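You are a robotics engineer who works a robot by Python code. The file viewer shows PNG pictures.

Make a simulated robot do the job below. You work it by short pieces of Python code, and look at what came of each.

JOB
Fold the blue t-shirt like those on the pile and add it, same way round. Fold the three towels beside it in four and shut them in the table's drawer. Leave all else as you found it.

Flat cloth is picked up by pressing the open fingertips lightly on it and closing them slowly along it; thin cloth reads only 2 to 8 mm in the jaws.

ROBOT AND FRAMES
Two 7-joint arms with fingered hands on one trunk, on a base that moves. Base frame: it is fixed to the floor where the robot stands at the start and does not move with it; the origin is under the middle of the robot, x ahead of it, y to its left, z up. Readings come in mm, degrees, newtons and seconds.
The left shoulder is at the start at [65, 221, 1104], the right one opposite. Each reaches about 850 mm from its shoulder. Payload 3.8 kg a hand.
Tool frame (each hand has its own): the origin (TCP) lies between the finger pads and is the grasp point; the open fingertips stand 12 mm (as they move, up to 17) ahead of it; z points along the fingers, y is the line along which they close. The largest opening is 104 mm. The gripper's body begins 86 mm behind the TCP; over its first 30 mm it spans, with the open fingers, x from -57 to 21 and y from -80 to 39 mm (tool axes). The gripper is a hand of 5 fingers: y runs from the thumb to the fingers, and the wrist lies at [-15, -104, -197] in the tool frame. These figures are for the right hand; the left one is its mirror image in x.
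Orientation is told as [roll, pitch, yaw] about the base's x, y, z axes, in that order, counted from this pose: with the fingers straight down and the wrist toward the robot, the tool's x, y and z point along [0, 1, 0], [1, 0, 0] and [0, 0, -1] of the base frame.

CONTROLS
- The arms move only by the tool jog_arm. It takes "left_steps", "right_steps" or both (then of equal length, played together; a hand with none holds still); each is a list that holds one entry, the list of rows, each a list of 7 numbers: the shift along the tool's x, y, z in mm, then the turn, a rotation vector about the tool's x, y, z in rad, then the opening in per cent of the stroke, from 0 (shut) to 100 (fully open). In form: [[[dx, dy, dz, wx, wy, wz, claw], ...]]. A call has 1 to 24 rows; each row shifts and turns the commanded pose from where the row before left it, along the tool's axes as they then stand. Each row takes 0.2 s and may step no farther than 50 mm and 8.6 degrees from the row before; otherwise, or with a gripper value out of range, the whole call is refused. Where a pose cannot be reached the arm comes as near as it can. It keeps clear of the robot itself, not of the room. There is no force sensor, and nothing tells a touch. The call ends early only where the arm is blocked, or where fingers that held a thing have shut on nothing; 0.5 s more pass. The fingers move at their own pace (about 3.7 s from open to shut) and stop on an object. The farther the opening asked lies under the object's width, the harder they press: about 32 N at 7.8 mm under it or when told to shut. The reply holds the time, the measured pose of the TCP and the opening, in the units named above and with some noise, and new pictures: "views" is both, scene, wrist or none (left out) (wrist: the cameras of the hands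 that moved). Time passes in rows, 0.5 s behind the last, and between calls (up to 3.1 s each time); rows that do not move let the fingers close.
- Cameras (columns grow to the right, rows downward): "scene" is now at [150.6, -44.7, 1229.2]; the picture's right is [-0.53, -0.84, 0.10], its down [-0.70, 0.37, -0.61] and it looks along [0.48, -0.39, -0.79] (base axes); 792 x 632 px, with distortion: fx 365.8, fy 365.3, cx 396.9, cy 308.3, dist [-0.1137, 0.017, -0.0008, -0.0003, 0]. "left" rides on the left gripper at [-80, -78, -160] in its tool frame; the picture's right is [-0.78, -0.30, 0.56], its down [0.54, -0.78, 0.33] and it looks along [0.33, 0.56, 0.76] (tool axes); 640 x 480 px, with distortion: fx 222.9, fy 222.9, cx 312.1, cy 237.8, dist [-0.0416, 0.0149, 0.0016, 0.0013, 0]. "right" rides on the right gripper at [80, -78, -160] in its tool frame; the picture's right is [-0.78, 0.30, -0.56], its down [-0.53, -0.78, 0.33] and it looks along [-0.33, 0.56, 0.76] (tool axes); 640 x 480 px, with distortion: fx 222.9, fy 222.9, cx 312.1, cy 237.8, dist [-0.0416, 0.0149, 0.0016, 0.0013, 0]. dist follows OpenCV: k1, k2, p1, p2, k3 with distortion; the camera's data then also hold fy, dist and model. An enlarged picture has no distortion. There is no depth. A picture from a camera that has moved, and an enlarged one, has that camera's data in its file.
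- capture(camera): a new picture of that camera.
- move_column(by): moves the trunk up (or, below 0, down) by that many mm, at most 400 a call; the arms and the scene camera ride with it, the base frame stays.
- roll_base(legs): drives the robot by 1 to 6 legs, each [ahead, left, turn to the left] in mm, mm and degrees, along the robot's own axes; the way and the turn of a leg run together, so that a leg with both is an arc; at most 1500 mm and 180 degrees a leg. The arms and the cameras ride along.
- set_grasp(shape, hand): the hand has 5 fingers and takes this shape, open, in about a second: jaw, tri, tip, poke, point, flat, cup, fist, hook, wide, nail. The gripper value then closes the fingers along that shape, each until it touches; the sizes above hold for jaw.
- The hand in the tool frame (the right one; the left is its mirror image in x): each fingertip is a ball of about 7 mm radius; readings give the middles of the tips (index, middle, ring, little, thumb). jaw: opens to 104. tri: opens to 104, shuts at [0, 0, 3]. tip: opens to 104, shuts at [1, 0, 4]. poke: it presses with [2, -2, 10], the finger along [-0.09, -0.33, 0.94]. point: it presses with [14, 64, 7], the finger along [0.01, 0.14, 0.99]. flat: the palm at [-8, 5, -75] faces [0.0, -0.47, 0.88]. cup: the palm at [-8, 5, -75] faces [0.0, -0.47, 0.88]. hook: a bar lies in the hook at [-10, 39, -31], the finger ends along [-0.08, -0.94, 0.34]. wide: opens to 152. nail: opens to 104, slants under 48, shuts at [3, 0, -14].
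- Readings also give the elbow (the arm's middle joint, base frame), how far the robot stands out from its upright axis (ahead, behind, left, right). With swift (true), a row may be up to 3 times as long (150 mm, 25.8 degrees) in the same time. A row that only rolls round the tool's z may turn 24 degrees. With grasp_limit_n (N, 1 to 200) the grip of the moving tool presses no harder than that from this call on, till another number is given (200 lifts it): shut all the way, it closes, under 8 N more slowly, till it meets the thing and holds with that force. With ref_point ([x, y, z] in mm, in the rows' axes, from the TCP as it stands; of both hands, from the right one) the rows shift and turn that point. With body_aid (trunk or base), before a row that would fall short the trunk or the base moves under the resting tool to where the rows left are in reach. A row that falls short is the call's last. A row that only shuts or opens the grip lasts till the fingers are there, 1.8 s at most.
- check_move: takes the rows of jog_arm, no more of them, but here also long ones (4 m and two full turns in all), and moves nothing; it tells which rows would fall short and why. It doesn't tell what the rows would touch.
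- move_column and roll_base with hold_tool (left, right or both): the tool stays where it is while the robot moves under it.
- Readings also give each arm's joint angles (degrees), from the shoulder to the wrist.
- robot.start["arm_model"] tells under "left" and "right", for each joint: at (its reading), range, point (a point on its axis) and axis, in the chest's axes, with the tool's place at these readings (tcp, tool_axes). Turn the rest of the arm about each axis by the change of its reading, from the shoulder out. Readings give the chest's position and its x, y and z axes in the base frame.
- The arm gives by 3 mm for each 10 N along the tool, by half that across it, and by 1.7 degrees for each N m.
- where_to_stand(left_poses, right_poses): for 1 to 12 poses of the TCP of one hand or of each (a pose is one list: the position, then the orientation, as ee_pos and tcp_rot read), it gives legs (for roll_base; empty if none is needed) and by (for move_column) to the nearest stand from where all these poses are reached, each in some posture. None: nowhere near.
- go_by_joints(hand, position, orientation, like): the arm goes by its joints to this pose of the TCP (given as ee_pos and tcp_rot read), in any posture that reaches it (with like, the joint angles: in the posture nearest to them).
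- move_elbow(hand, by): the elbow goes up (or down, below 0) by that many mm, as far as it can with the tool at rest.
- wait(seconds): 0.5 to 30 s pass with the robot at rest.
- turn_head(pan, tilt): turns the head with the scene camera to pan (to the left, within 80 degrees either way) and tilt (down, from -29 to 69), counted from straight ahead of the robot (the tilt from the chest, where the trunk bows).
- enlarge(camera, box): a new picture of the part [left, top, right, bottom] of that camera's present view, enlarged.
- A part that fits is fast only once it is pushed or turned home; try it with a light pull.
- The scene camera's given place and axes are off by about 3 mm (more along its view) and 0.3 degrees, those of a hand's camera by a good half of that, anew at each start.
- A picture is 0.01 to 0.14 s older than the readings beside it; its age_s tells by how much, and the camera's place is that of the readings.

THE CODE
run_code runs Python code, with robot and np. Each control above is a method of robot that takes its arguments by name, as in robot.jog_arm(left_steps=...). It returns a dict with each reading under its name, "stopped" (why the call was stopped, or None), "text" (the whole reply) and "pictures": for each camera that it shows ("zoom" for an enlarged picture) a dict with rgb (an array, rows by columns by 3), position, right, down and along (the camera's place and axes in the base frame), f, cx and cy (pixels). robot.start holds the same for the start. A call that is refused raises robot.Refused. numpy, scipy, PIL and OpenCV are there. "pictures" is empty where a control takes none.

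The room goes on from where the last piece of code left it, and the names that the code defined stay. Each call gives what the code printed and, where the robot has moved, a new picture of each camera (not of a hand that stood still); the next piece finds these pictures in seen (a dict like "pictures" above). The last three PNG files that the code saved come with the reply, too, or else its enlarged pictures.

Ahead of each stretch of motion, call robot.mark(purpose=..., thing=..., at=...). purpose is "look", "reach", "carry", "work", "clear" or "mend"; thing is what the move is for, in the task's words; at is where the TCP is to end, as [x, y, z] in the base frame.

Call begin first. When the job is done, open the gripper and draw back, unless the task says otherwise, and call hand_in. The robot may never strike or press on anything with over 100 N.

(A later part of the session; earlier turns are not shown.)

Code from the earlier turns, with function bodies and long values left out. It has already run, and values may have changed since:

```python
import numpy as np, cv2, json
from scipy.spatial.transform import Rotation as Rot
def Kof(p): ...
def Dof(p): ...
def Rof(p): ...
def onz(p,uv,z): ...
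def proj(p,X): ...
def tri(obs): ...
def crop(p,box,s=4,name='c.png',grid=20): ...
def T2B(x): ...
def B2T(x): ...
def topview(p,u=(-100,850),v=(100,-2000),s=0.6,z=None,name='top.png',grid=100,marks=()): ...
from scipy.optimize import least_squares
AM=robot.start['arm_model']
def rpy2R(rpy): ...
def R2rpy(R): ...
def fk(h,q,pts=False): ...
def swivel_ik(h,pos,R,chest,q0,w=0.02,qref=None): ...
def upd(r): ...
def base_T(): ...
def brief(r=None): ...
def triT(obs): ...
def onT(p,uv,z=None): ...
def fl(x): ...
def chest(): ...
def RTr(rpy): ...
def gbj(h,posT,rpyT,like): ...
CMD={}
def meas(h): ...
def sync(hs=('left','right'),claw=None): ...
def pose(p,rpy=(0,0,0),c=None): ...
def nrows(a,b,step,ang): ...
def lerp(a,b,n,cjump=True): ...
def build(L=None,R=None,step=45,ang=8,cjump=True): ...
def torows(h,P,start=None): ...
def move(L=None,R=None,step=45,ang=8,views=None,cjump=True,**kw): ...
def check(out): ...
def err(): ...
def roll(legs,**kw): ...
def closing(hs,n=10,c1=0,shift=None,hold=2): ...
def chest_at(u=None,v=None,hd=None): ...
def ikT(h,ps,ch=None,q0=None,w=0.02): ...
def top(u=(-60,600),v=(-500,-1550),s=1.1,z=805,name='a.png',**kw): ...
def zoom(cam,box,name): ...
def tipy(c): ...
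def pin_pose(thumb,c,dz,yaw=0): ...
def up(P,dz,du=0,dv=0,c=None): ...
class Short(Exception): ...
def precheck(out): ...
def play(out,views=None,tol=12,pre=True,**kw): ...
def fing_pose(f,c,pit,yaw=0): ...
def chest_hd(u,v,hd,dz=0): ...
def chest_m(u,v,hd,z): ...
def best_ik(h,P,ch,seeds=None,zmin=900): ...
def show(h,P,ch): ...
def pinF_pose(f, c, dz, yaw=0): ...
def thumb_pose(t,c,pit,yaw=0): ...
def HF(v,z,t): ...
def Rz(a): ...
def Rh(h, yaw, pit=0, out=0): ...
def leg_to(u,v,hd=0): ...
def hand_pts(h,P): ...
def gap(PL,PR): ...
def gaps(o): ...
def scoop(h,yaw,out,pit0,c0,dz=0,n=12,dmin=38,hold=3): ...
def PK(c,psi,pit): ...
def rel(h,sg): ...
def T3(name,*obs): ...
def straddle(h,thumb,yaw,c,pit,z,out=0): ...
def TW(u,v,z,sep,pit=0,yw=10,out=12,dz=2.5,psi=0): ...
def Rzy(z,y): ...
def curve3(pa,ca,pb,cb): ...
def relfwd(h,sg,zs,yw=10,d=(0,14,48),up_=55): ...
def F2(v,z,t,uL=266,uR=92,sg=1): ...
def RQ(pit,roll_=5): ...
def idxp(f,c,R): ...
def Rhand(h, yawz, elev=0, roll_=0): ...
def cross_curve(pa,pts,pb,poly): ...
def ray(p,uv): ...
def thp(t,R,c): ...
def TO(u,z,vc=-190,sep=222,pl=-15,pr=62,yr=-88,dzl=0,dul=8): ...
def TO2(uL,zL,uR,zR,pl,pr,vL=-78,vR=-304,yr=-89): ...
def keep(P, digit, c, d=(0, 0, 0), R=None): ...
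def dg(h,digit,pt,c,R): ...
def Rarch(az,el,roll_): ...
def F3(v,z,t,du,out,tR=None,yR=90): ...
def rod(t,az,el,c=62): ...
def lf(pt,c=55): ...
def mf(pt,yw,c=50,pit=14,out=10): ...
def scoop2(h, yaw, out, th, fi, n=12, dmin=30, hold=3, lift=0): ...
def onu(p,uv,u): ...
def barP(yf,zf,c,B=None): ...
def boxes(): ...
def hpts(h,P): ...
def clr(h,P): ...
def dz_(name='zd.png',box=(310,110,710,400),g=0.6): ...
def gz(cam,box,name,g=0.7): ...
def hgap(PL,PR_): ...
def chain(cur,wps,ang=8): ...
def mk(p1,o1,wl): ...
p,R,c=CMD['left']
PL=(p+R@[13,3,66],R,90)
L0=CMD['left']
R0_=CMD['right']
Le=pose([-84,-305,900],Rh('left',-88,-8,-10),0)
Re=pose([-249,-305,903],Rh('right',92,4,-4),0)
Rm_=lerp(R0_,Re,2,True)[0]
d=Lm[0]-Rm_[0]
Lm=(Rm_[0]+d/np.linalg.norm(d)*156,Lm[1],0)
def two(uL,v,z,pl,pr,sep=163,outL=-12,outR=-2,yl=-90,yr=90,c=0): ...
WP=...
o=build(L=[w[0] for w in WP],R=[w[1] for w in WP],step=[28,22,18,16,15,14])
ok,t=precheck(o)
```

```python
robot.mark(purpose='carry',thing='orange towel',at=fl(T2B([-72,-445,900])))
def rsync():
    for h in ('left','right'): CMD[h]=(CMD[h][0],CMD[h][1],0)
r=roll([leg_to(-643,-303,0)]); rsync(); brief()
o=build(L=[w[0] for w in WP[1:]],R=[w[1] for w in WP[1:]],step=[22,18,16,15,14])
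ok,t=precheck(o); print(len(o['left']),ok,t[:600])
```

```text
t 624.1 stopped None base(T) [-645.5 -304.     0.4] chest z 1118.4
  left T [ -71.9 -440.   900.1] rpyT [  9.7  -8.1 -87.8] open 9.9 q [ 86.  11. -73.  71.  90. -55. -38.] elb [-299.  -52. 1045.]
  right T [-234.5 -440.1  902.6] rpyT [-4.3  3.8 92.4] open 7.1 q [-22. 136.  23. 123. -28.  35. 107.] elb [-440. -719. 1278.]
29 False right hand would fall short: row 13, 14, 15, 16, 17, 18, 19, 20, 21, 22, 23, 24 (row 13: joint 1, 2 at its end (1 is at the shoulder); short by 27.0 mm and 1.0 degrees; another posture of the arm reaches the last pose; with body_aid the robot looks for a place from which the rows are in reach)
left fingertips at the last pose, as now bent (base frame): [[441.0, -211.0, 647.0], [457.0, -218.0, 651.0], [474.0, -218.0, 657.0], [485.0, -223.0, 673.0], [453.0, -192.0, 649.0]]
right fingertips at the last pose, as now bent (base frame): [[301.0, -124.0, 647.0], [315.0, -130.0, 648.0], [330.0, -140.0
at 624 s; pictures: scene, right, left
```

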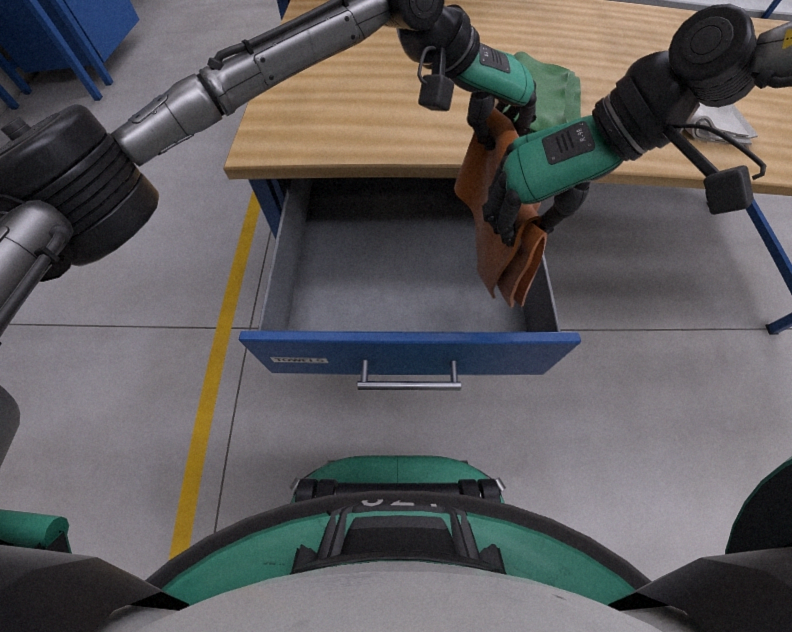

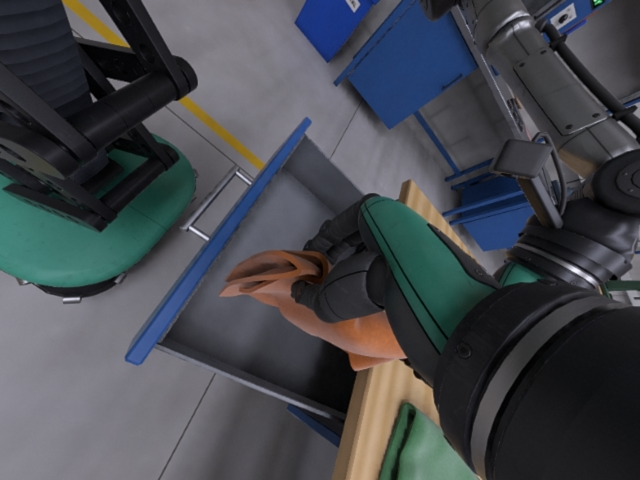

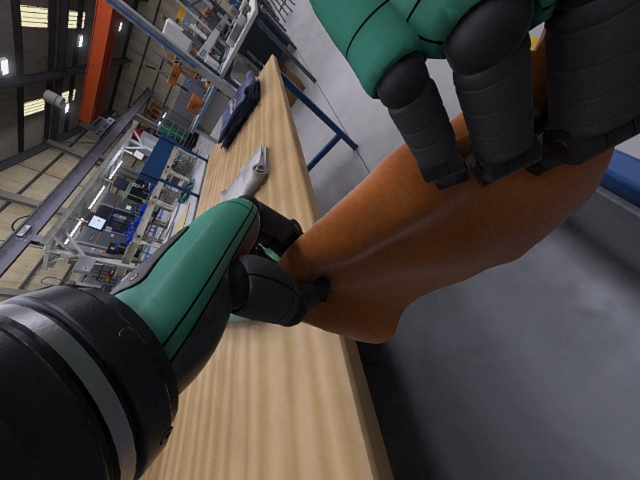

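```python
print(AM['right']['range'])
p,Rt,pts=fk('right',np.array([-22,136,23,123,-28,35,107.]),True); print(np.round(pts)); print(np.linalg.norm(pts[3]-pts[1]),np.linalg.norm(pts[5]-pts[3]))
print(np.round(AM['right']['axis'],2))
def ikb(h,P,ch,q0,lo=None,hi=None):
    c,Rc=ch; pc=Rc.T@(P[0]-c); Rr=Rc.T@P[1]; rg=np.array(AM[h]['range'],float)
    if lo is not None: rg[1,0]=lo
    mid=np.array(AM[h]['range']).mean(1); hw=np.ptp(np.array(AM[h]['range']),axis=1)/2
    def f(q):
        p,Rt=fk(h,q)[:2]
        return np.r_[p-pc,200*Rot.from_matrix(Rt@Rr.T).as_rotvec(),0.5*((q-mid)/hw)**8]
    s=least_squares(f,np.clip(np.array(q0,float),rg[:,0]+.1,rg[:,1]-.1),bounds=(rg[:,0],rg[:,1]),max_nfev=60); e=np.linalg.norm(f(s.x)[:6]); R_=np.array(AM[h]['range'])
    return round(np.min(np.minimum(s.x-R_[:,0],R_[:,1]-s.x))-5*e),s.x.round()
for bu,bv in ((-645,-304),(-645,-230),(-645,-165),(-600,-200)):
    for z in (1118,1020,950):
        ch=chest_m(bu,bv,0,z)
        print(bu,bv,z,'R',[ikb('right',w[1],ch,[-30,130,30,110,-28,35,90],lo=92)[0] for w in WP[2:]],'L',[ikb('left',w[0],ch,[86,11,-73,71,90,-55,-38])[0] for w in WP[2:]])
```

```text
[[-66.0, 170.0], [-23.0, 147.0], [-147.0, 147.0], [2.0, 144.0], [-164.0, 164.0], [-115.0, 115.0], [-172.0, 172.0]]
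[[  40. -152.    0.]
 [  40. -221.    0.]
 [  63. -282.   59.]
 [ 147. -416.  192.]
 [ 237. -364.  161.]
 [ 383. -227.   63.]
 [ 394. -197.   18.]]
293.5662966809626 329.3372582800518
[[ 0.  -1.   0. ]
 [-0.9  0.  -0.5]
 [-0.4 -0.6  0.7]
 [ 0.6  0.5  0.7]
 [ 0.7  0.1 -0.7]
 [ 0.7  0.1  0.7]
 [ 0.7  0.  -0.7]]
-645 -304 1118 R [11, -184, -540, -835] L [30, 44, 49, 53]
-645 -304 1020 R [17, 2, -245, -522] L [37, 53, 58, 55]
-645 -304 950 R [13, 4, -151, -402] L [39, 48, 47, 46]
-645 -230 1118 R [16, 1, -307, -586] L [15, 33, 40, 45]
-645 -230 1020 R [19, 11, 0, -260] L [25, 44, 51, 57]
-645 -230 950 R [14, 14, 1, -144] L [27, 47, 50, 48]
-645 -165 1118 R [24, 7, -122, -384] L [-68, 22, 30, 37]
-645 -165 1020 R [23, 16, 7, -45] L [10, 34, 42, 48]
-645 -165 950 R [18, 13, 12, 0] L [15, 36, 46, 52]
-600 -200 1118 R [23, 6, -177, -458] L [16, 36, 42, 48]
-600 -200 1020 R [11, 11, -27, -154] L [24, 44, 52, 49]
-600 -200 950 R [7, 4, -1, -119] L [25, 46, 41, 38]
at 624 s; pictures: none, as the robot has not moved
```

```python
WP=[two(-72,-450,790,-12,6),two(-70,-450,752,-14,8),two(-66,-340,712,-18,12),two(-64,-265,675,-13,10),two(-64,-200,652,-4,6)]
for bu,bv in ((-645,-304),(-645,-220),(-645,-190),(-645,-170)):
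    for z in (1020,980):
        ch=chest_m(bu,bv,0,z)
        print(bu,bv,z,'R',[ikb('right',w[1],ch,[-30,130,30,110,-28,35,90],lo=92)[0] for w in WP],'L',[ikb('left',w[0],ch,[86,11,-73,71,90,-55,-38])[0] for w in WP])
ch=chest_m(-645,-190,0,1118); print(ikb('left',CMD['left'],ch,[86,11,-73,71,90,-55,-38]),ikb('right',CMD['right'],ch,[-30,130,30,110,-28,35,90],lo=60))
ch=chest_m(-645,-190,0,1118)
for w in WP: print(ikb('right',w[1],ch,[60,50,-70,100,-50,50,90]))
```

```text
-645 -304 1020 R [16, 17, 5, -137, -380] L [38, 38, 53, 58, 56]
-645 -304 980 R [14, 14, 7, -60, -283] L [38, 39, 51, 51, 51]
-645 -220 1020 R [19, 20, 15, 5, -74] L [24, 24, 42, 50, 56]
-645 -220 980 R [17, 17, 16, 8, 0] L [25, 26, 44, 51, 53]
-645 -190 1020 R [21, 22, 15, 8, 0] L [18, 18, 38, 46, 52]
-645 -190 980 R [19, 19, 16, 11, 4] L [19, 20, 40, 48, 54]
-645 -170 1020 R [23, 23, 18, 10, 3] L [13, 13, 34, 43, 49]
-645 -170 980 R [21, 20, 16, 14, 6] L [15, 16, 37, 45, 51]
(12, array([ 96., -11., -89.,  45., 106., -46., -43.])) (26, array([-15., 112.,  16., 118., -44.,  55., 104.]))
(31, array([ 69.,  79., -75., 113., -74.,  61., 114.]))
(34, array([ 68.,  76., -79., 110., -78.,  58., 114.]))
(34, array([  61.,   57.,  -75.,  110., -100.,   60.,  136.]))
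(30, array([  59.,   44.,  -78.,  103., -107.,   56.,  142.]))
(29, array([  53.,   34.,  -74.,   96., -113.,   55.,  143.]))
at 624 s; pictures: none, as the robot has not moved
```

```python
robot.mark(purpose='carry',thing='orange towel',at=fl(T2B([-72,-440,765])))
r=roll([leg_to(-645,-185,0.4)],hold_tool='both'); rsync(); brief()
print(clr('left',up(CMD['left'],-110)),clr('left',up(CMD['left'],-135)))
if not r['stopped'] and min(clr('left',up(CMD['left'],-d))[0] for d in (60,90,110,135))>9:
    r=upd(robot.move_column(by=-135)); sync(); rsync(); brief()
o=build(L=[w[0] for w in WP[1:]],R=[w[1] for w in WP[1:]],step=[18,16,15,14])
ok,t=precheck(o); print(len(o['left']),ok,t[:400])
```

```text
t 627.3 stopped None base(T) [-642.9 -183.2    0. ] chest z 1118.2
  left T [ -73.  -435.5  900.8] rpyT [  9.7  -8.3 -87.8] open 9.9 q [ 88. -14. -72.  43.  88. -53. -42.] elb [-310.  -56. 1063.]
  right T [-234.6 -435.1  903. ] rpyT [-4.6  4.  92.3] open 7.1 q [ -8. 120.   5. 118. -34.  50.  96.] elb [-505. -654. 1241.]
(19, 'table', 4) (18, 'table', 4)
t 629.7 stopped None base(T) [-643.  -183.3    0. ] chest z 961.8
  left T [ -74.4 -436.5  768.2] rpyT [  9.8  -8.3 -87.9] open 9.9 q [ 85. -14. -50.  68.  54. -71. -30.] elb [-270.  -52.  828.]
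  right T [-234.8 -435.8  769.5] rpyT [-4.6  3.8 92.4] open 7.1 q [ 28. 128. -15. 130. -24.  49.  90.] elb [-504. -634. 1123.]
21 True every row is in reach
left fingertips at the last pose, as now bent (base frame): [[442.0, -215.0, 646.0], [457.0, -221.0, 649.0], [473.0, -221.0, 655.0], [485.0, -226.0, 671.0], [452.0, -195.0, 647.0]]
right fingertips at the last pose, as now bent (base frame): [[301.0, -127.0, 648.0], [315.0, -133.0, 648.0], [329.0, -144.0, 653.0], [344.0, -144.0, 666.0], [297.0, -150.0, 651.0]]
at 630 s; pictures: scene, right, left
```

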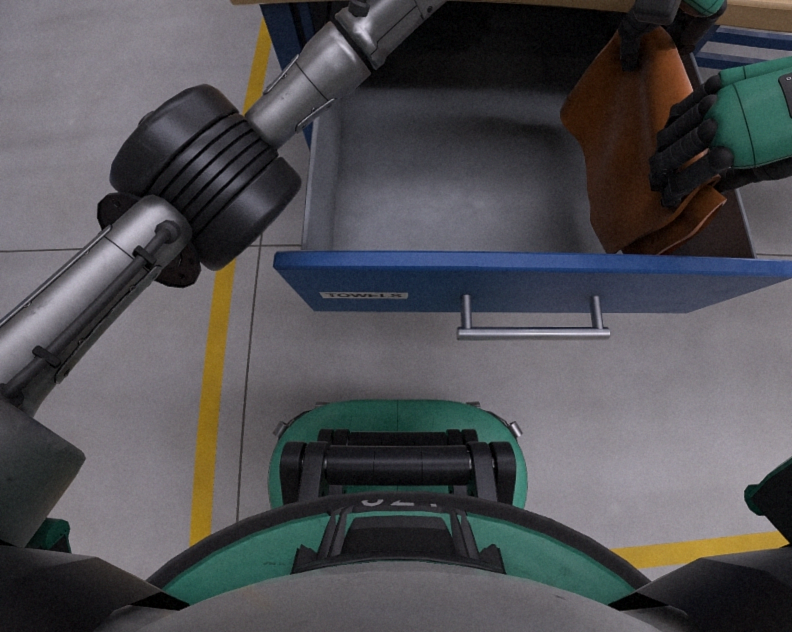

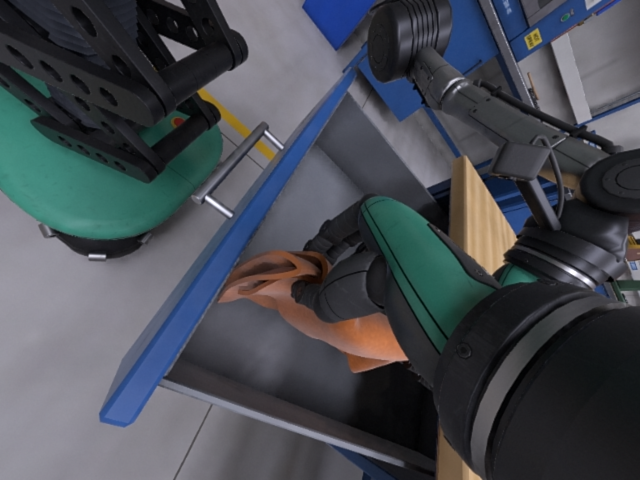

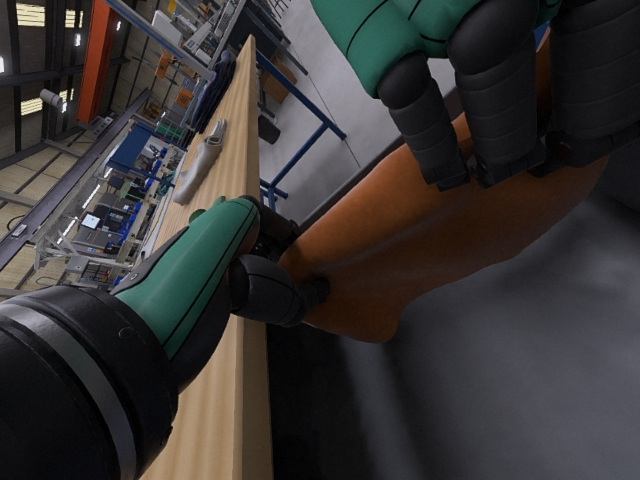

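```python
robot.mark(purpose='carry',thing='orange towel',at=fl(T2B(WP[-1][0][0])))
r=upd(robot.move_elbow(hand='left',by=90)); brief()
WP=[two(-71,-436,748,-12,7),two(-67,-335,712,-18,12),two(-65,-265,675,-13,10),two(-65,-200,652,-4,6)]
o=build(L=[w[0] for w in WP[:2]],R=[w[1] for w in WP[:2]],step=[14,15])
play(o); brief()
zs=gz('scene',(380,0,760,290),'zs.png')
```

```text
t 631.3 stopped None base(T) [-642.9 -183.3    0. ] chest z 961.3
  left T [ -73.2 -435.9  764.9] rpyT [  9.5  -8.1 -87.8] open 9.9 q [107.  -4. -81.  67.  87. -50. -22.] elb [-234.   -8.  917.]
  right T [-233.3 -436.2  767.9] rpyT [-4.7  3.8 92.4] open 7.1 q [ 28. 128. -15. 130. -24.  49.  89.] elb [-504. -635. 1123.]
t 633.8 stopped None base(T) [-642.9 -183.3    0. ] chest z 962.7
  left T [ -66.1 -335.   710.1] rpyT [ 11.8 -18.  -90. ] open 10.2 q [ 95.  20. -81.  88.  90. -38. -34.] elb [-251.  113.  862.]
  right T [-228.6 -335.4  713.5] rpyT [-2.1 12.1 89.9] open 7.1 q [ -4. 136.  18. 134. -44.  31. 126.] elb [-393. -595. 1127.]
at 634 s; pictures: scene, right, left, zs.png
```

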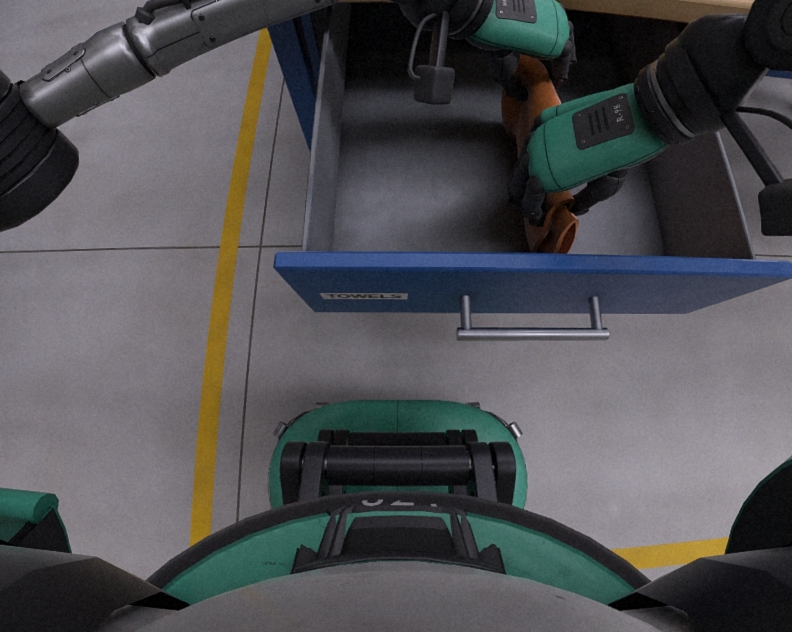

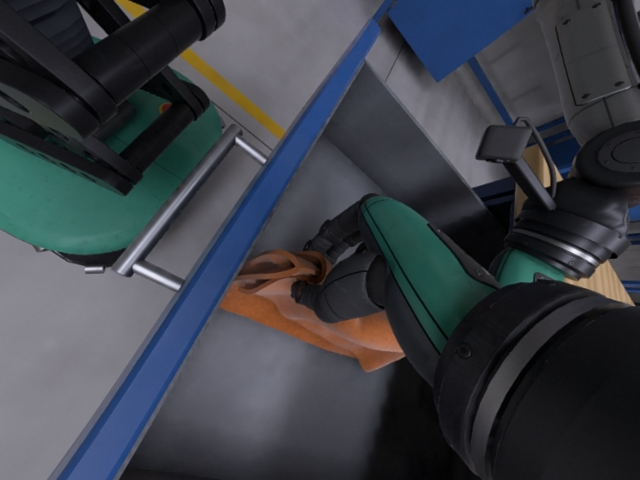

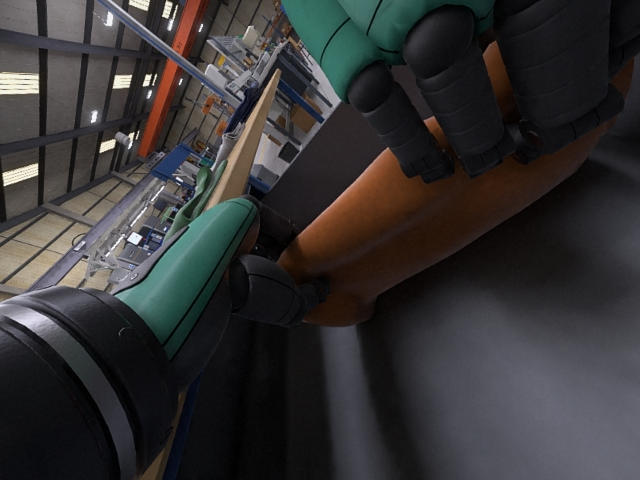

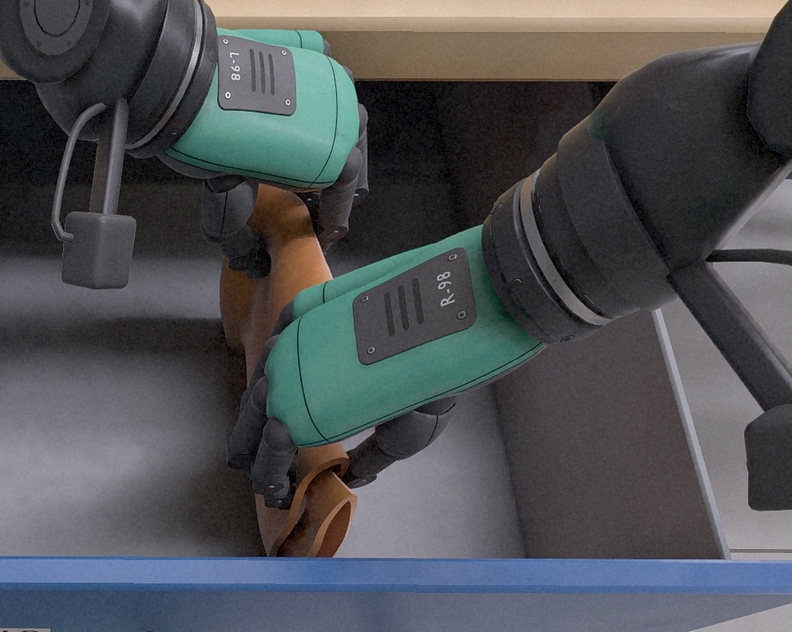

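```python
o=build(L=[w[0] for w in WP[2:]],R=[w[1] for w in WP[2:]],step=[14,14])
play(o); brief(); err()
zs=gz('scene',(300,0,680,290),'zs.png'); zr=gz('right',(150,180,450,405),'zr.png',0.6); zl=gz('left',(230,130,600,410),'zl.png',0.6)
```

```text
t 636.6 stopped None base(T) [-642.9 -183.3    0. ] chest z 960.4
  left T [ -64.8 -199.4  649.5] rpyT [ 11.9  -4.2 -90. ] open 9.9 q [ 95.  35. -84.  96.  90. -46. -40.] elb [-280.  188.  867.]
  right T [-227.6 -200.3  652.9] rpyT [-1.9  6.5 90. ] open 7.1 q [-42. 143.  50. 126. -83.  29. 168.] elb [-285. -558. 1029.]
  left meas-cmd [ 0.2  0.6 -2.5] deg [-0.2  0.1 -0. ] open 9.9 tips [[-5.3, 14.0, 3.7], [11.4, 12.7, 4.1], [27.3, 7.5, 1.0], [43.1, 10.2, -11.7], [-3.2, -9.4, 1.9]]
  right meas-cmd [ 0.4 -0.3 -2.1] deg [-0.5  0.1 -0. ] open 7.1 tips [[4.9, 12.2, 3.4], [-10.5, 12.2, 4.1], [-28.7, 6.7, 0.0], [-42.0, 10.5, -13.1], [0.1, -11.2, 2.9]]
at 637 s; pictures: scene, right, left, zs.png, zr.png, zl.png
```

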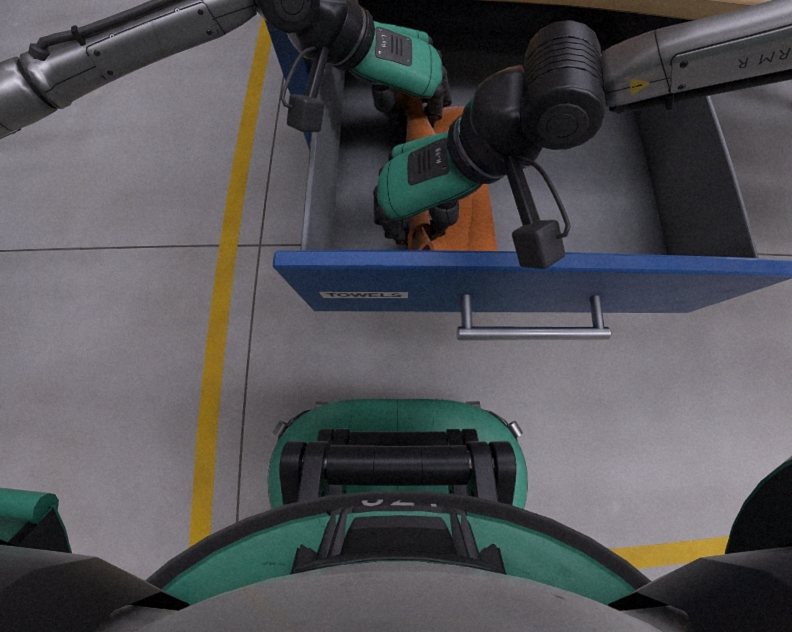

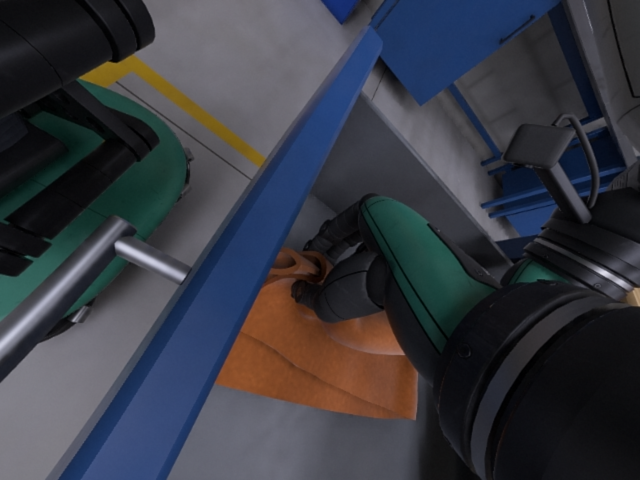

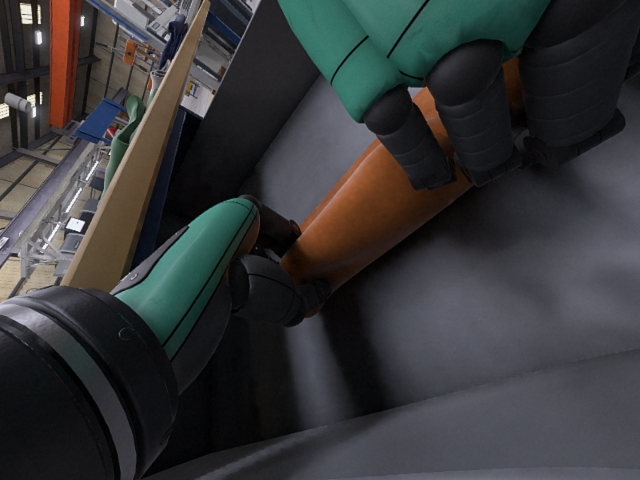

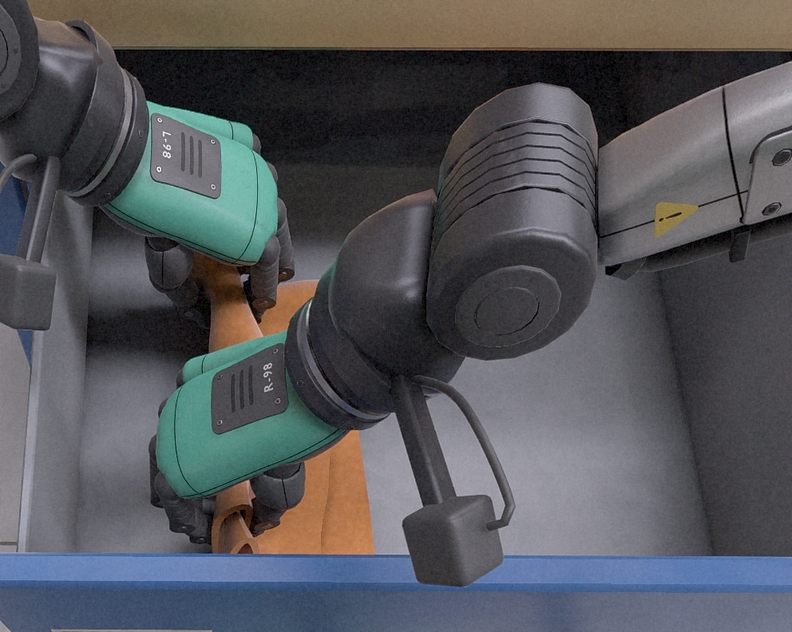

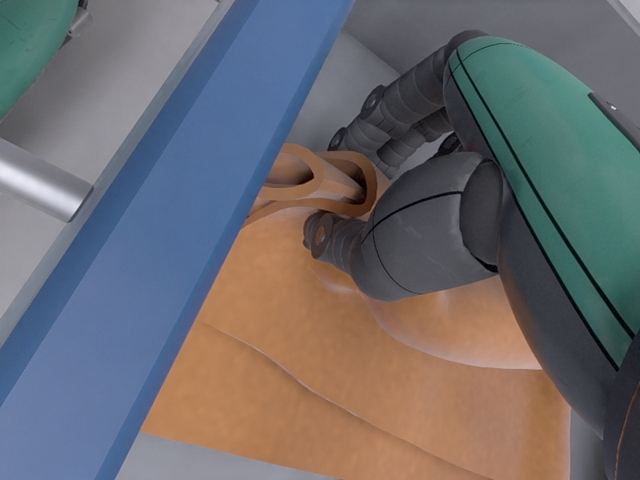

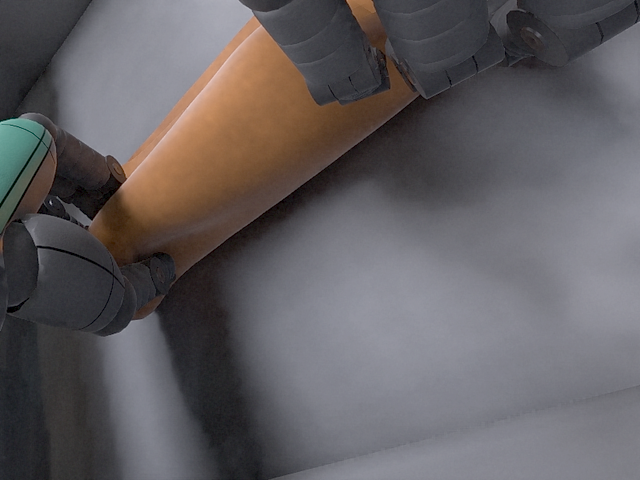

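```python
L0=CMD['left']; R0_=CMD['right']
o={'left':[(L0[0]+np.array([0,5,8])*k/14,L0[1],88*k/14) for k in range(1,15)],'right':[(R0_[0]+np.array([0,0,12])*k/14,R0_[1],88*k/14) for k in range(1,15)]}
for h in o: o[h]+=[o[h][-1]]
print(clr('left',o['left'][-1]),clr('right',o['right'][-1]),hgap(o['left'][-1],o['right'][-1]))
robot.mark(purpose='clear',thing='orange towel',at=fl(T2B(o['left'][-1][0])))
play(o); brief(); err()
zs=gz('scene',(300,0,680,290),'zs.png'); zr=gz('right',(150,180,450,405),'zr.png',0.6); zl=gz('left',(230,130,600,410),'zl.png',0.6)
```

```text
(16, 'lwall', 6) (20, 'lwall', 8) 35
t 643.8 stopped None base(T) [-642.9 -183.3    0. ] chest z 962.6
  left T [ -64.3 -194.5  657.9] rpyT [ 11.8  -4.1 -90. ] open 93.5 q [ 96.  36. -84.  96.  90. -47. -41.] elb [-282.  191.  872.]
  right T [-228.1 -200.1  665.9] rpyT [-2.   6.1 90. ] open 89.1 q [-43. 141.  53. 127. -83.  31. 168.] elb [-291. -565. 1028.]
  left meas-cmd [ 0.7  0.5 -2.1] deg [-0.1  0.2 -0. ] open 93.5 tips [[-6.6, 52.8, 4.3], [11.3, 53.0, 4.6], [28.0, 52.8, 0.0], [41.6, 52.0, -16.5], [-0.6, -53.6, 3.0]]
  right meas-cmd [-0.1 -0.1 -1.1] deg [-0.1  0.   0. ] open 89.1 tips [[5.3, 52.2, 4.7], [-10.8, 53.2, 4.5], [-28.0, 53.1, -0.5], [-41.8, 50.5, -14.7], [0.9, -54.4, 1.5]]
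at 644 s; pictures: scene, right, left, zs.png, zr.png, zl.png
```

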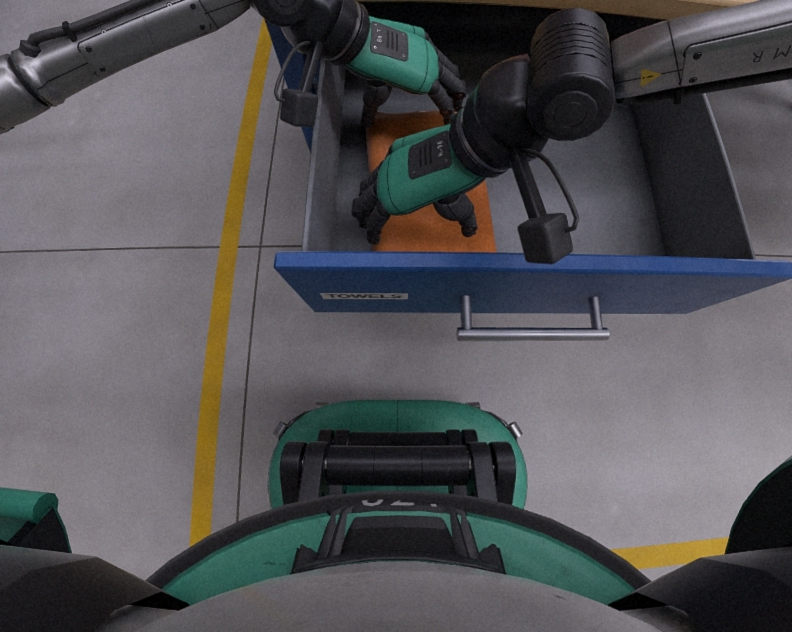

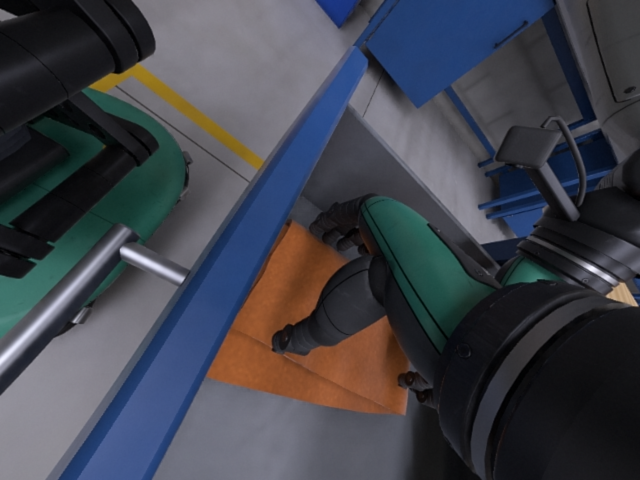

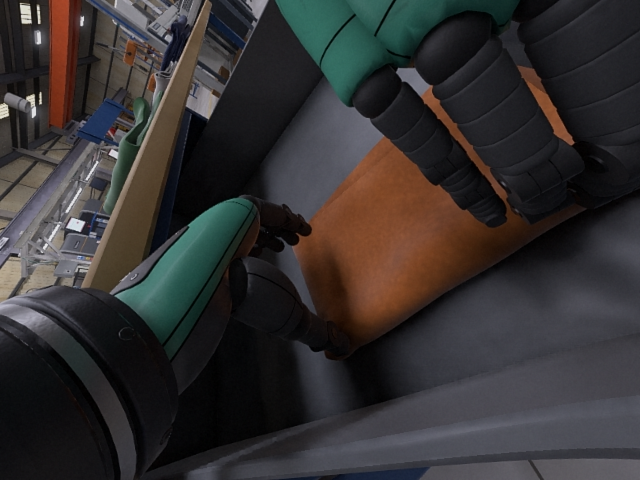

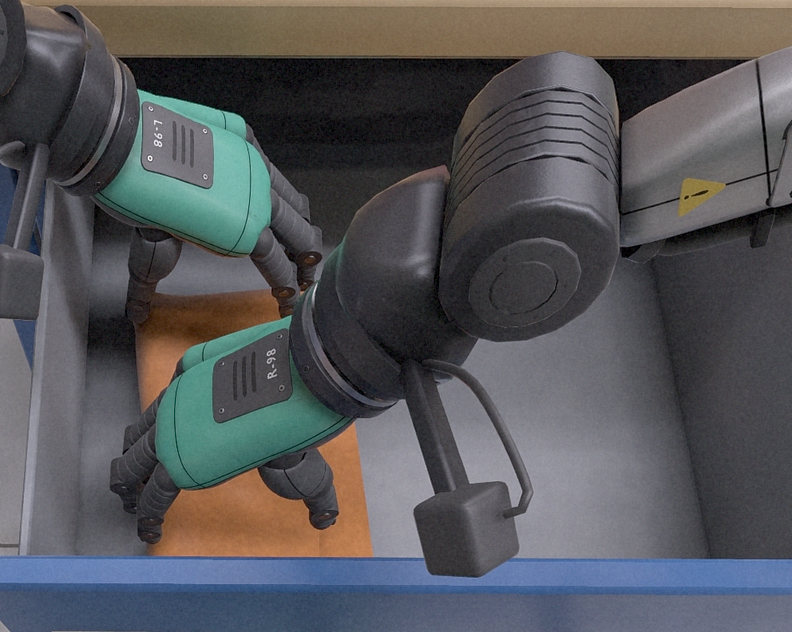

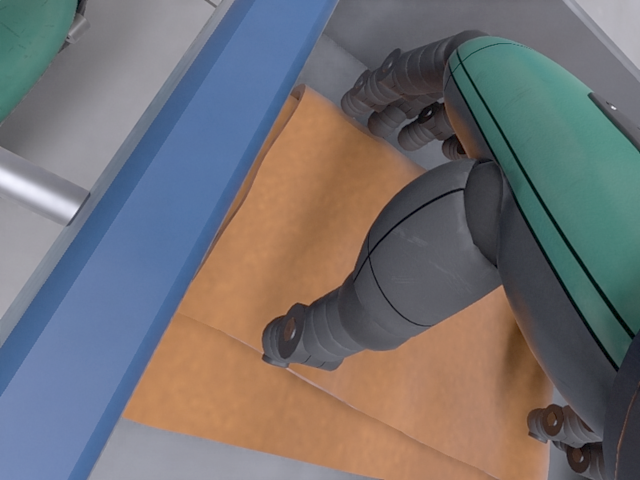

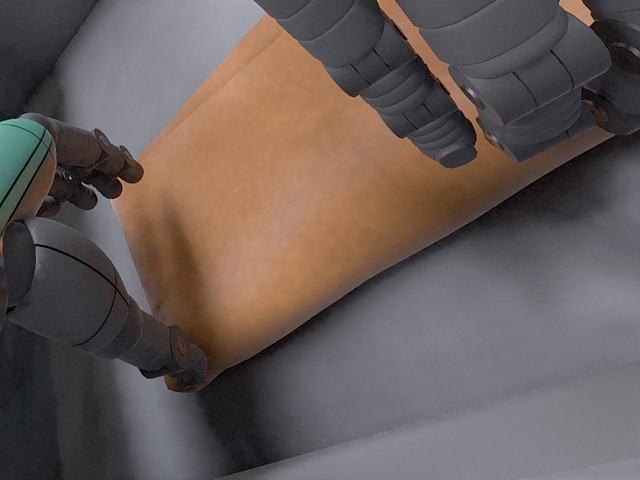

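```python
import itertools
qL0=[70,25,-55,70,100,-60,-60]; qR0=[60,45,-70,100,-70,55,100]
def mg(h,P,ch):
    seeds=[qL0,[70,30,-70,60,-25,50,70]] if h=='left' else [qR0,[60,45,-60,95,90,-55,-70]]
    return round(best_ik(h,P,ch,seeds=seeds)[0])
def trunk_clear(u,v,hd):
    pts=[(x,y) for x in np.linspace(-200,165,9) for y in (-140,140)]+[(165,y) for y in np.linspace(-140,140,7)]
    P=np.array([(Rz(hd)@[x,y,0])[:2]+[u,v] for x,y in pts]); best=1e9
    for lo,hi in (((-303,-565),(100,-75)),((-350,-400),(-300,-240)),((-7,-1900),(900,0))):
        best=min(best,np.linalg.norm(np.maximum(np.maximum(np.array(lo)-P,P-np.array(hi)),0),axis=1).min())
    return round(best)
G={'gL':('left',pose([285,-570,826],Rh('left',-103,-33,-10),0)),'gR':('right',pose([120,-530,826],Rh('right',77,28,-4),0)),
   'yL':('left',pose([310,-905,826],Rh('left',-90,-33,-10),0)),'yR':('right',pose([135,-905,826],Rh('right',90,28,-4),0))}
a=two(-72,-560,800,-10,5); b=two(-65,-375,652,-12,12)
G.update({'aL':('left',a[0]),'aR':('right',a[1]),'bL':('left',b[0]),'bR':('right',b[1])})
for st in [(-240,-745,0),(-290,-745,0),(-330,-745,0),(-290,-770,10),(-290,-745,-10),(-330,-800,0),(-330,-870,0)]:
    ch=chest_m(*st,1118); print(st,trunk_clear(*st),{k:mg(*G[k],ch) for k in ('gL','gR','yL','yR')})
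for st in [(-560,-745,25),(-520,-745,30),(-580,-700,20),(-600,-600,10),(-620,-520,0),(-600,-745,15)]:
    ch=chest_m(*st,1118); print(st,trunk_clear(*st),{k:mg(*G[k],ch) for k in ('aL','aR','bL','bR')})
```

```text
(-240, -745, 0) 40 {'gL': 42, 'gR': 7, 'yL': 41, 'yR': 16}
(-290, -745, 0) 40 {'gL': 35, 'gR': 5, 'yL': 33, 'yR': 27}
(-330, -745, 0) 40 {'gL': 14, 'gR': 1, 'yL': 21, 'yR': 36}
(-290, -770, 10) 38 {'gL': -1, 'gR': 14, 'yL': 16, 'yR': 19}
(-290, -745, -10) 39 {'gL': 38, 'gR': -127, 'yL': 51, 'yR': 35}
(-330, -800, 0) 95 {'gL': -40, 'gR': -156, 'yL': 32, 'yR': 38}
(-330, -870, 0) 158 {'gL': -128, 'gR': -379, 'yL': 42, 'yR': 36}
(-560, -745, 25) 144 {'aL': 49, 'aR': 20, 'bL': -79, 'bR': 15}
(-520, -745, 30) 113 {'aL': 48, 'aR': 12, 'bL': -33, 'bR': 21}
(-580, -700, 20) 142 {'aL': 50, 'aR': 19, 'bL': -14, 'bR': 18}
(-600, -600, 10) 117 {'aL': 52, 'aR': 17, 'bL': 50, 'bR': 26}
(-620, -520, 0) 105 {'aL': 49, 'aR': 23, 'bL': 64, 'bR': 29}
(-600, -745, 15) 169 {'aL': 56, 'aR': 34, 'bL': -75, 'bR': -47}
at 644 s; pictures: none, as the robot has not moved
```

```python
for st in [(-240,-745,0),(-245,-750,8),(-260,-760,14)]:
  for z in (1118,1180):
    ch=chest_m(*st,z); print(st,z,trunk_clear(*st),'gL',mg(*G['gL'],ch))
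    for yaw,pit,out in ((77,28,-4),(77,16,-4),(67,24,0)):
        P=pose([120,-530,826],Rh('right',yaw,pit,out),0)
        for sd in (qR0,[60,45,-60,95,90,-55,-70]):
            sc_,q,er,el=best_ik('right',P,ch,seeds=[sd]); print('    ',yaw,pit,out,round(sc_),q.round(),el.round())
```

```text
(-240, -745, 0) 1118 40 gL 42
     77 28 -4 -143 [ 127.  -23. -126.   75.  -44.   46.  172.] [  62. -830. 1211.]
     77 28 -4 7 [ 91. -16. -91.  73.  75. -80.  11.] [  90. -857. 1063.]
     77 16 -4 -78 [ 137.  -23. -131.   87.  -35.   25.  172.] [  42. -831. 1251.]
     77 16 -4 17 [ 88.  -6. -90.  87.  68. -71.  16.] [ 102. -904. 1050.]
     67 24 0 -168 [ 134.  -23. -133.   81.  -26.   34.  172.] [  50. -832. 1239.]
     67 24 0 11 [ 90. -12. -91.  78.  75. -77.  23.] [  97. -878. 1061.]
(-240, -745, 0) 1180 40 gL 38
     77 28 -4 0 [  53.  -22.  -66.   65. -147.   93.  172.] [   2. -833. 1004.]
     77 28 -4 6 [ 76. -17. -91.  65.  65. -78.   5.] [  56. -851. 1078.]
     77 16 -4 1 [  46.  -14.  -63.   80. -151.   87.  171.] [ -11. -871.  968.]
     77 16 -4 16 [ 74.  -7. -90.  80.  59. -69.  10.] [  67. -901. 1062.]
     67 24 0 -36 [  40.  -23.  -53.   72. -163.   95.  172.] [ -40. -830.  967.]
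     67 24 0 10 [ 76. -13. -90.  70.  66. -75.  17.] [  63. -872. 1076.]
(-245, -750, 8) 1118 23 gL 37
     77 28 -4 -88 [ 136.  -23. -135.   81.  -31.   39.  172.] [  52. -797. 1244.]
     77 28 -4 16 [ 94.  -7. -93.  80.  78. -79.  17.] [ 120. -858. 1075.]
     77 16 -4 -31 [ 144.  -23. -138.   93.  -25.   20.  172.] [  32. -801. 1274.]
     77 16 -4 25 [ 90.   2. -91.  93.  68. -71.  22.] [ 130. -904. 1056.]
     67 24 0 -107 [ 140.  -23. -140.   86.  -16.   30.  172.] [  42. -800. 1261.]
     67 24 0 20 [ 93.  -3. -93.  84.  76. -75.  29.] [ 126. -878. 1071.]
(-245, -750, 8) 1180 23 gL 29
     77 28 -4 0 [  49.  -16.  -58.   72. -154.   97.  172.] [   7. -831.  982.]
     77 28 -4 15 [ 79.  -8. -92.  72.  67. -77.  11.] [  87. -855. 1086.]
     77 16 -4 0 [  42.   -9.  -56.   85. -155.   90.  172.] [  -5. -869.  952.]
     77 16 -4 24 [ 75.   1. -89.  85.  59. -69.  15.] [  95. -903. 1065.]
     67 24 0 -132 [ 122.  -23. -144.   77.  -24.   29.  172.] [  55. -799. 1266.]
     67 24 0 19 [ 76.  -4. -89.  76.  65. -75.  22.] [  91. -876. 1074.]
(-260, -760, 14) 1118 19 gL 28
     77 28 -4 -42 [ 138.  -23. -142.   81.  -25.   38.  172.] [  36. -779. 1253.]
     77 28 -4 22 [ 96.  -1. -95.  81.  80. -77.  18.] [ 127. -857. 1083.]
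     77 16 -4 0 [ 146.  -23. -144.   94.  -17.   18.  169.] [  17. -785. 1281.]
     77 16 -4 31 [ 90.   8. -91.  94.  68. -71.  23.] [ 137. -903. 1058.]
     67 24 0 -62 [ 142.  -23. -146.   86.  -11.   30.  172.] [  29. -783. 1267.]
     67 24 0 27 [ 94.   4. -93.  85.  77. -74.  30.] [ 133. -878. 1076.]
(-260, -760, 14) 1180 19 gL -78
     77 28 -4 0 [  48.  -13.  -53.   73. -156.   98.  172.] [   8. -830.  978.]
     77 28 -4 20 [ 79.  -3. -91.  73.  68. -77.  12.] [  94. -856. 1088.]
     77 16 -4 0 [  41.   -6.  -51.   86. -156.   90.  172.] [  -4. -868.  949.]
     77 16 -4 30 [ 75.   7. -88.  86.  59. -69.  16.] [ 102. -903. 1066.]
     67 24 0 -116 [ 122.  -21. -147.   75.  -22.   31.  172.] [  51. -786. 1266.]
     67 24 0 25 [ 78.   2. -89.  77.  66. -74.  24.] [ 100. -876. 1082.]
at 644 s; pictures: none, as the robot has not moved
```

```python
L0=CMD['left']; R0_=CMD['right']
L1=(L0[0]+[-6,-6,45],L0[1],70); R1=(R0_[0]+[0,-10,45],R0_[1],70)
L2=pose([-80,-200,800],Rh('left',-92,-12,-10),56); R2=pose([-235,-300,800],Rh('right',80,0,0),56)
o=build(L=[L1,L2],R=[R1,R2],step=[22,35])
ok,t=precheck(o); print(ok,t[:200],[hgap(a,b) for a,b in zip(o['left'],o['right'])],[clr('left',P)[0] for P in o['left']],[clr('right',P)[0] for P in o['right']])
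if ok:
    robot.mark(purpose='clear',thing='orange towel',at=fl(T2B([-80,-200,945])))
    play(o)
    r=upd(robot.move_column(by=150)); sync(); brief()
    zs=gz('scene',(310,150,690,380),'zs.png')
```

```text
True every row is in reach
left fingertips at the last pose, as now bent (base frame): [[409.0, -243.0, 804.0], [425.0, -250.0, 807.0], [440.0, -256.0, 813.0], [452.0, -256.0, 831.0], [459.0, -151.0, 784.0 [36, 36, 36, 61, 73, 83, 90] [22, 19, 20, 22, 22, 24, 33] [33, 36, 39, 45, 45, 46, 54]
t 648.2 stopped None base(T) [-642.9 -183.3    0. ] chest z 1134.2
  left T [ -79.3 -200.3  945.9] rpyT [  9.8 -11.9 -91.7] open 60.5 q [ 69.  23. -48.  83.  86. -72. -50.] elb [-338.  135. 1007.]
  right T [-233.8 -300.2  947.4] rpyT [ 0.1  0.1 80. ] open 58.1 q [-21. 134.  25. 123. -27.  33. 122.] elb [-455. -602. 1297.]
at 648 s; pictures: scene, right, left, zs.png
```

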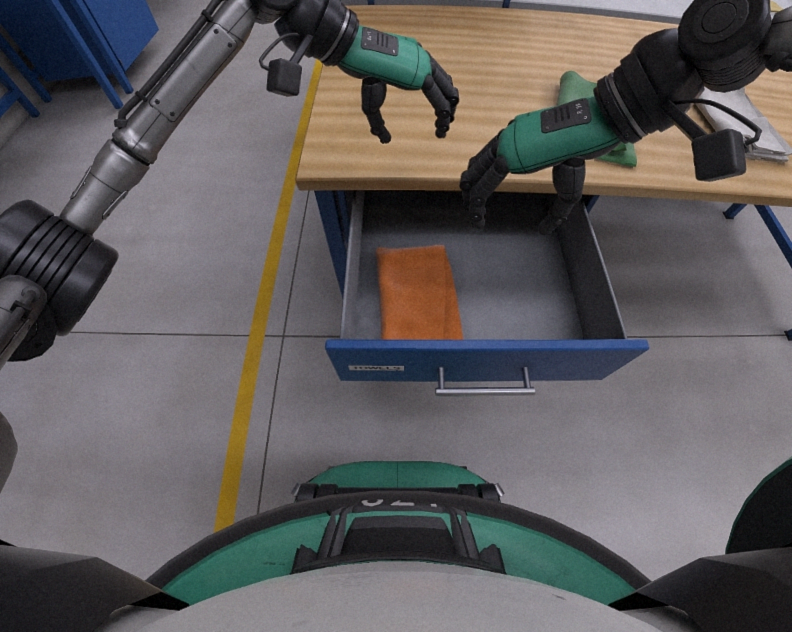

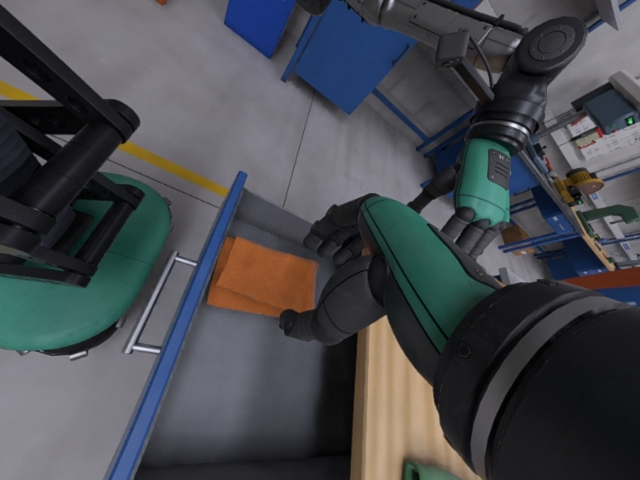

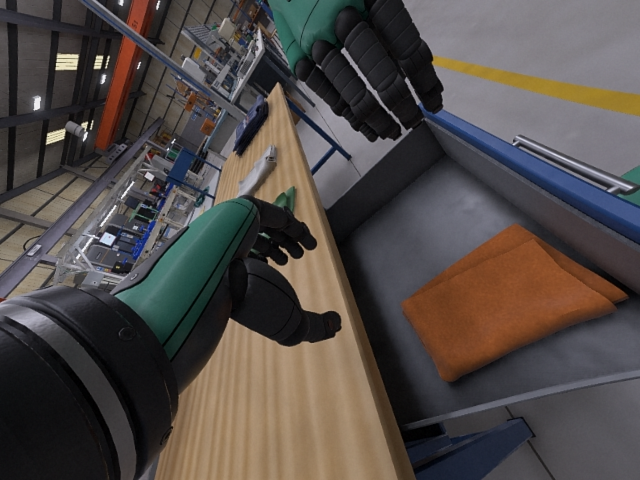

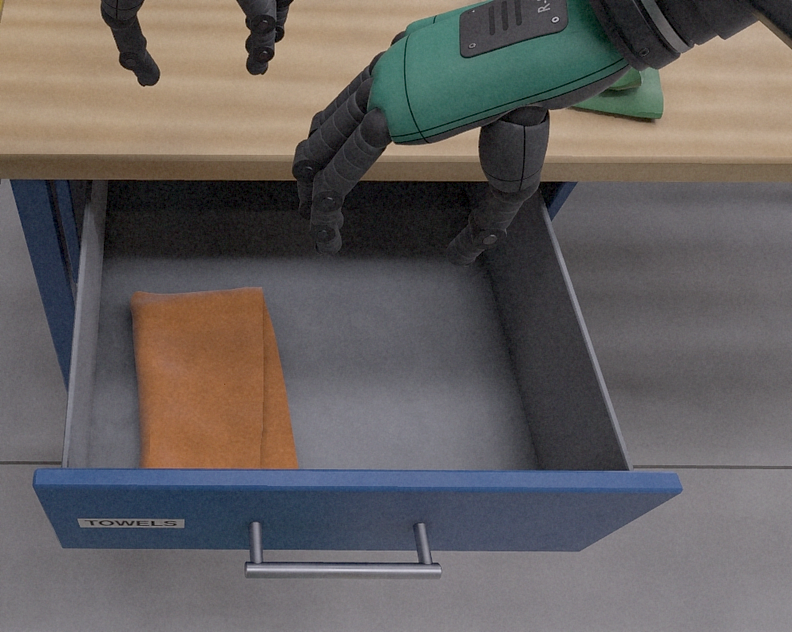

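```python
cl=seen['left']
for nm,uv in (('far-left',(448,381)),('far-right',(402,304)),('near-right',(516,224)),('near-left inner',(630,297)),('near-left outer',(616,308))): print(nm,onT(cl,uv,628).round())
Lr=pose([-75,-10,950],Rh('left',-105,-15,-10),56)
Rr=pose([-225,-170,960],Rh('right',70,12,0),56)
robot.mark(purpose='reach',thing='green towel',at=fl(T2B(Lr[0])))
move(L=[Lr],step=45)
sc_,q,er,el=best_ik('right',Rr,chest_at(),seeds=[[80,20,-80,100,70,-70,25]]); print(sc_,q.round())
```

```text
far-left [ -36. -140.  628.]
far-right [ -24. -284.  628.]
near-right [-264. -305.  628.]
near-left inner [-276. -161.  628.]
near-left outer [-259. -155.  628.]
31.661978986723856 [100.  35. -83. 112.  90. -72.   8.]
at 650 s; pictures: scene, left
```

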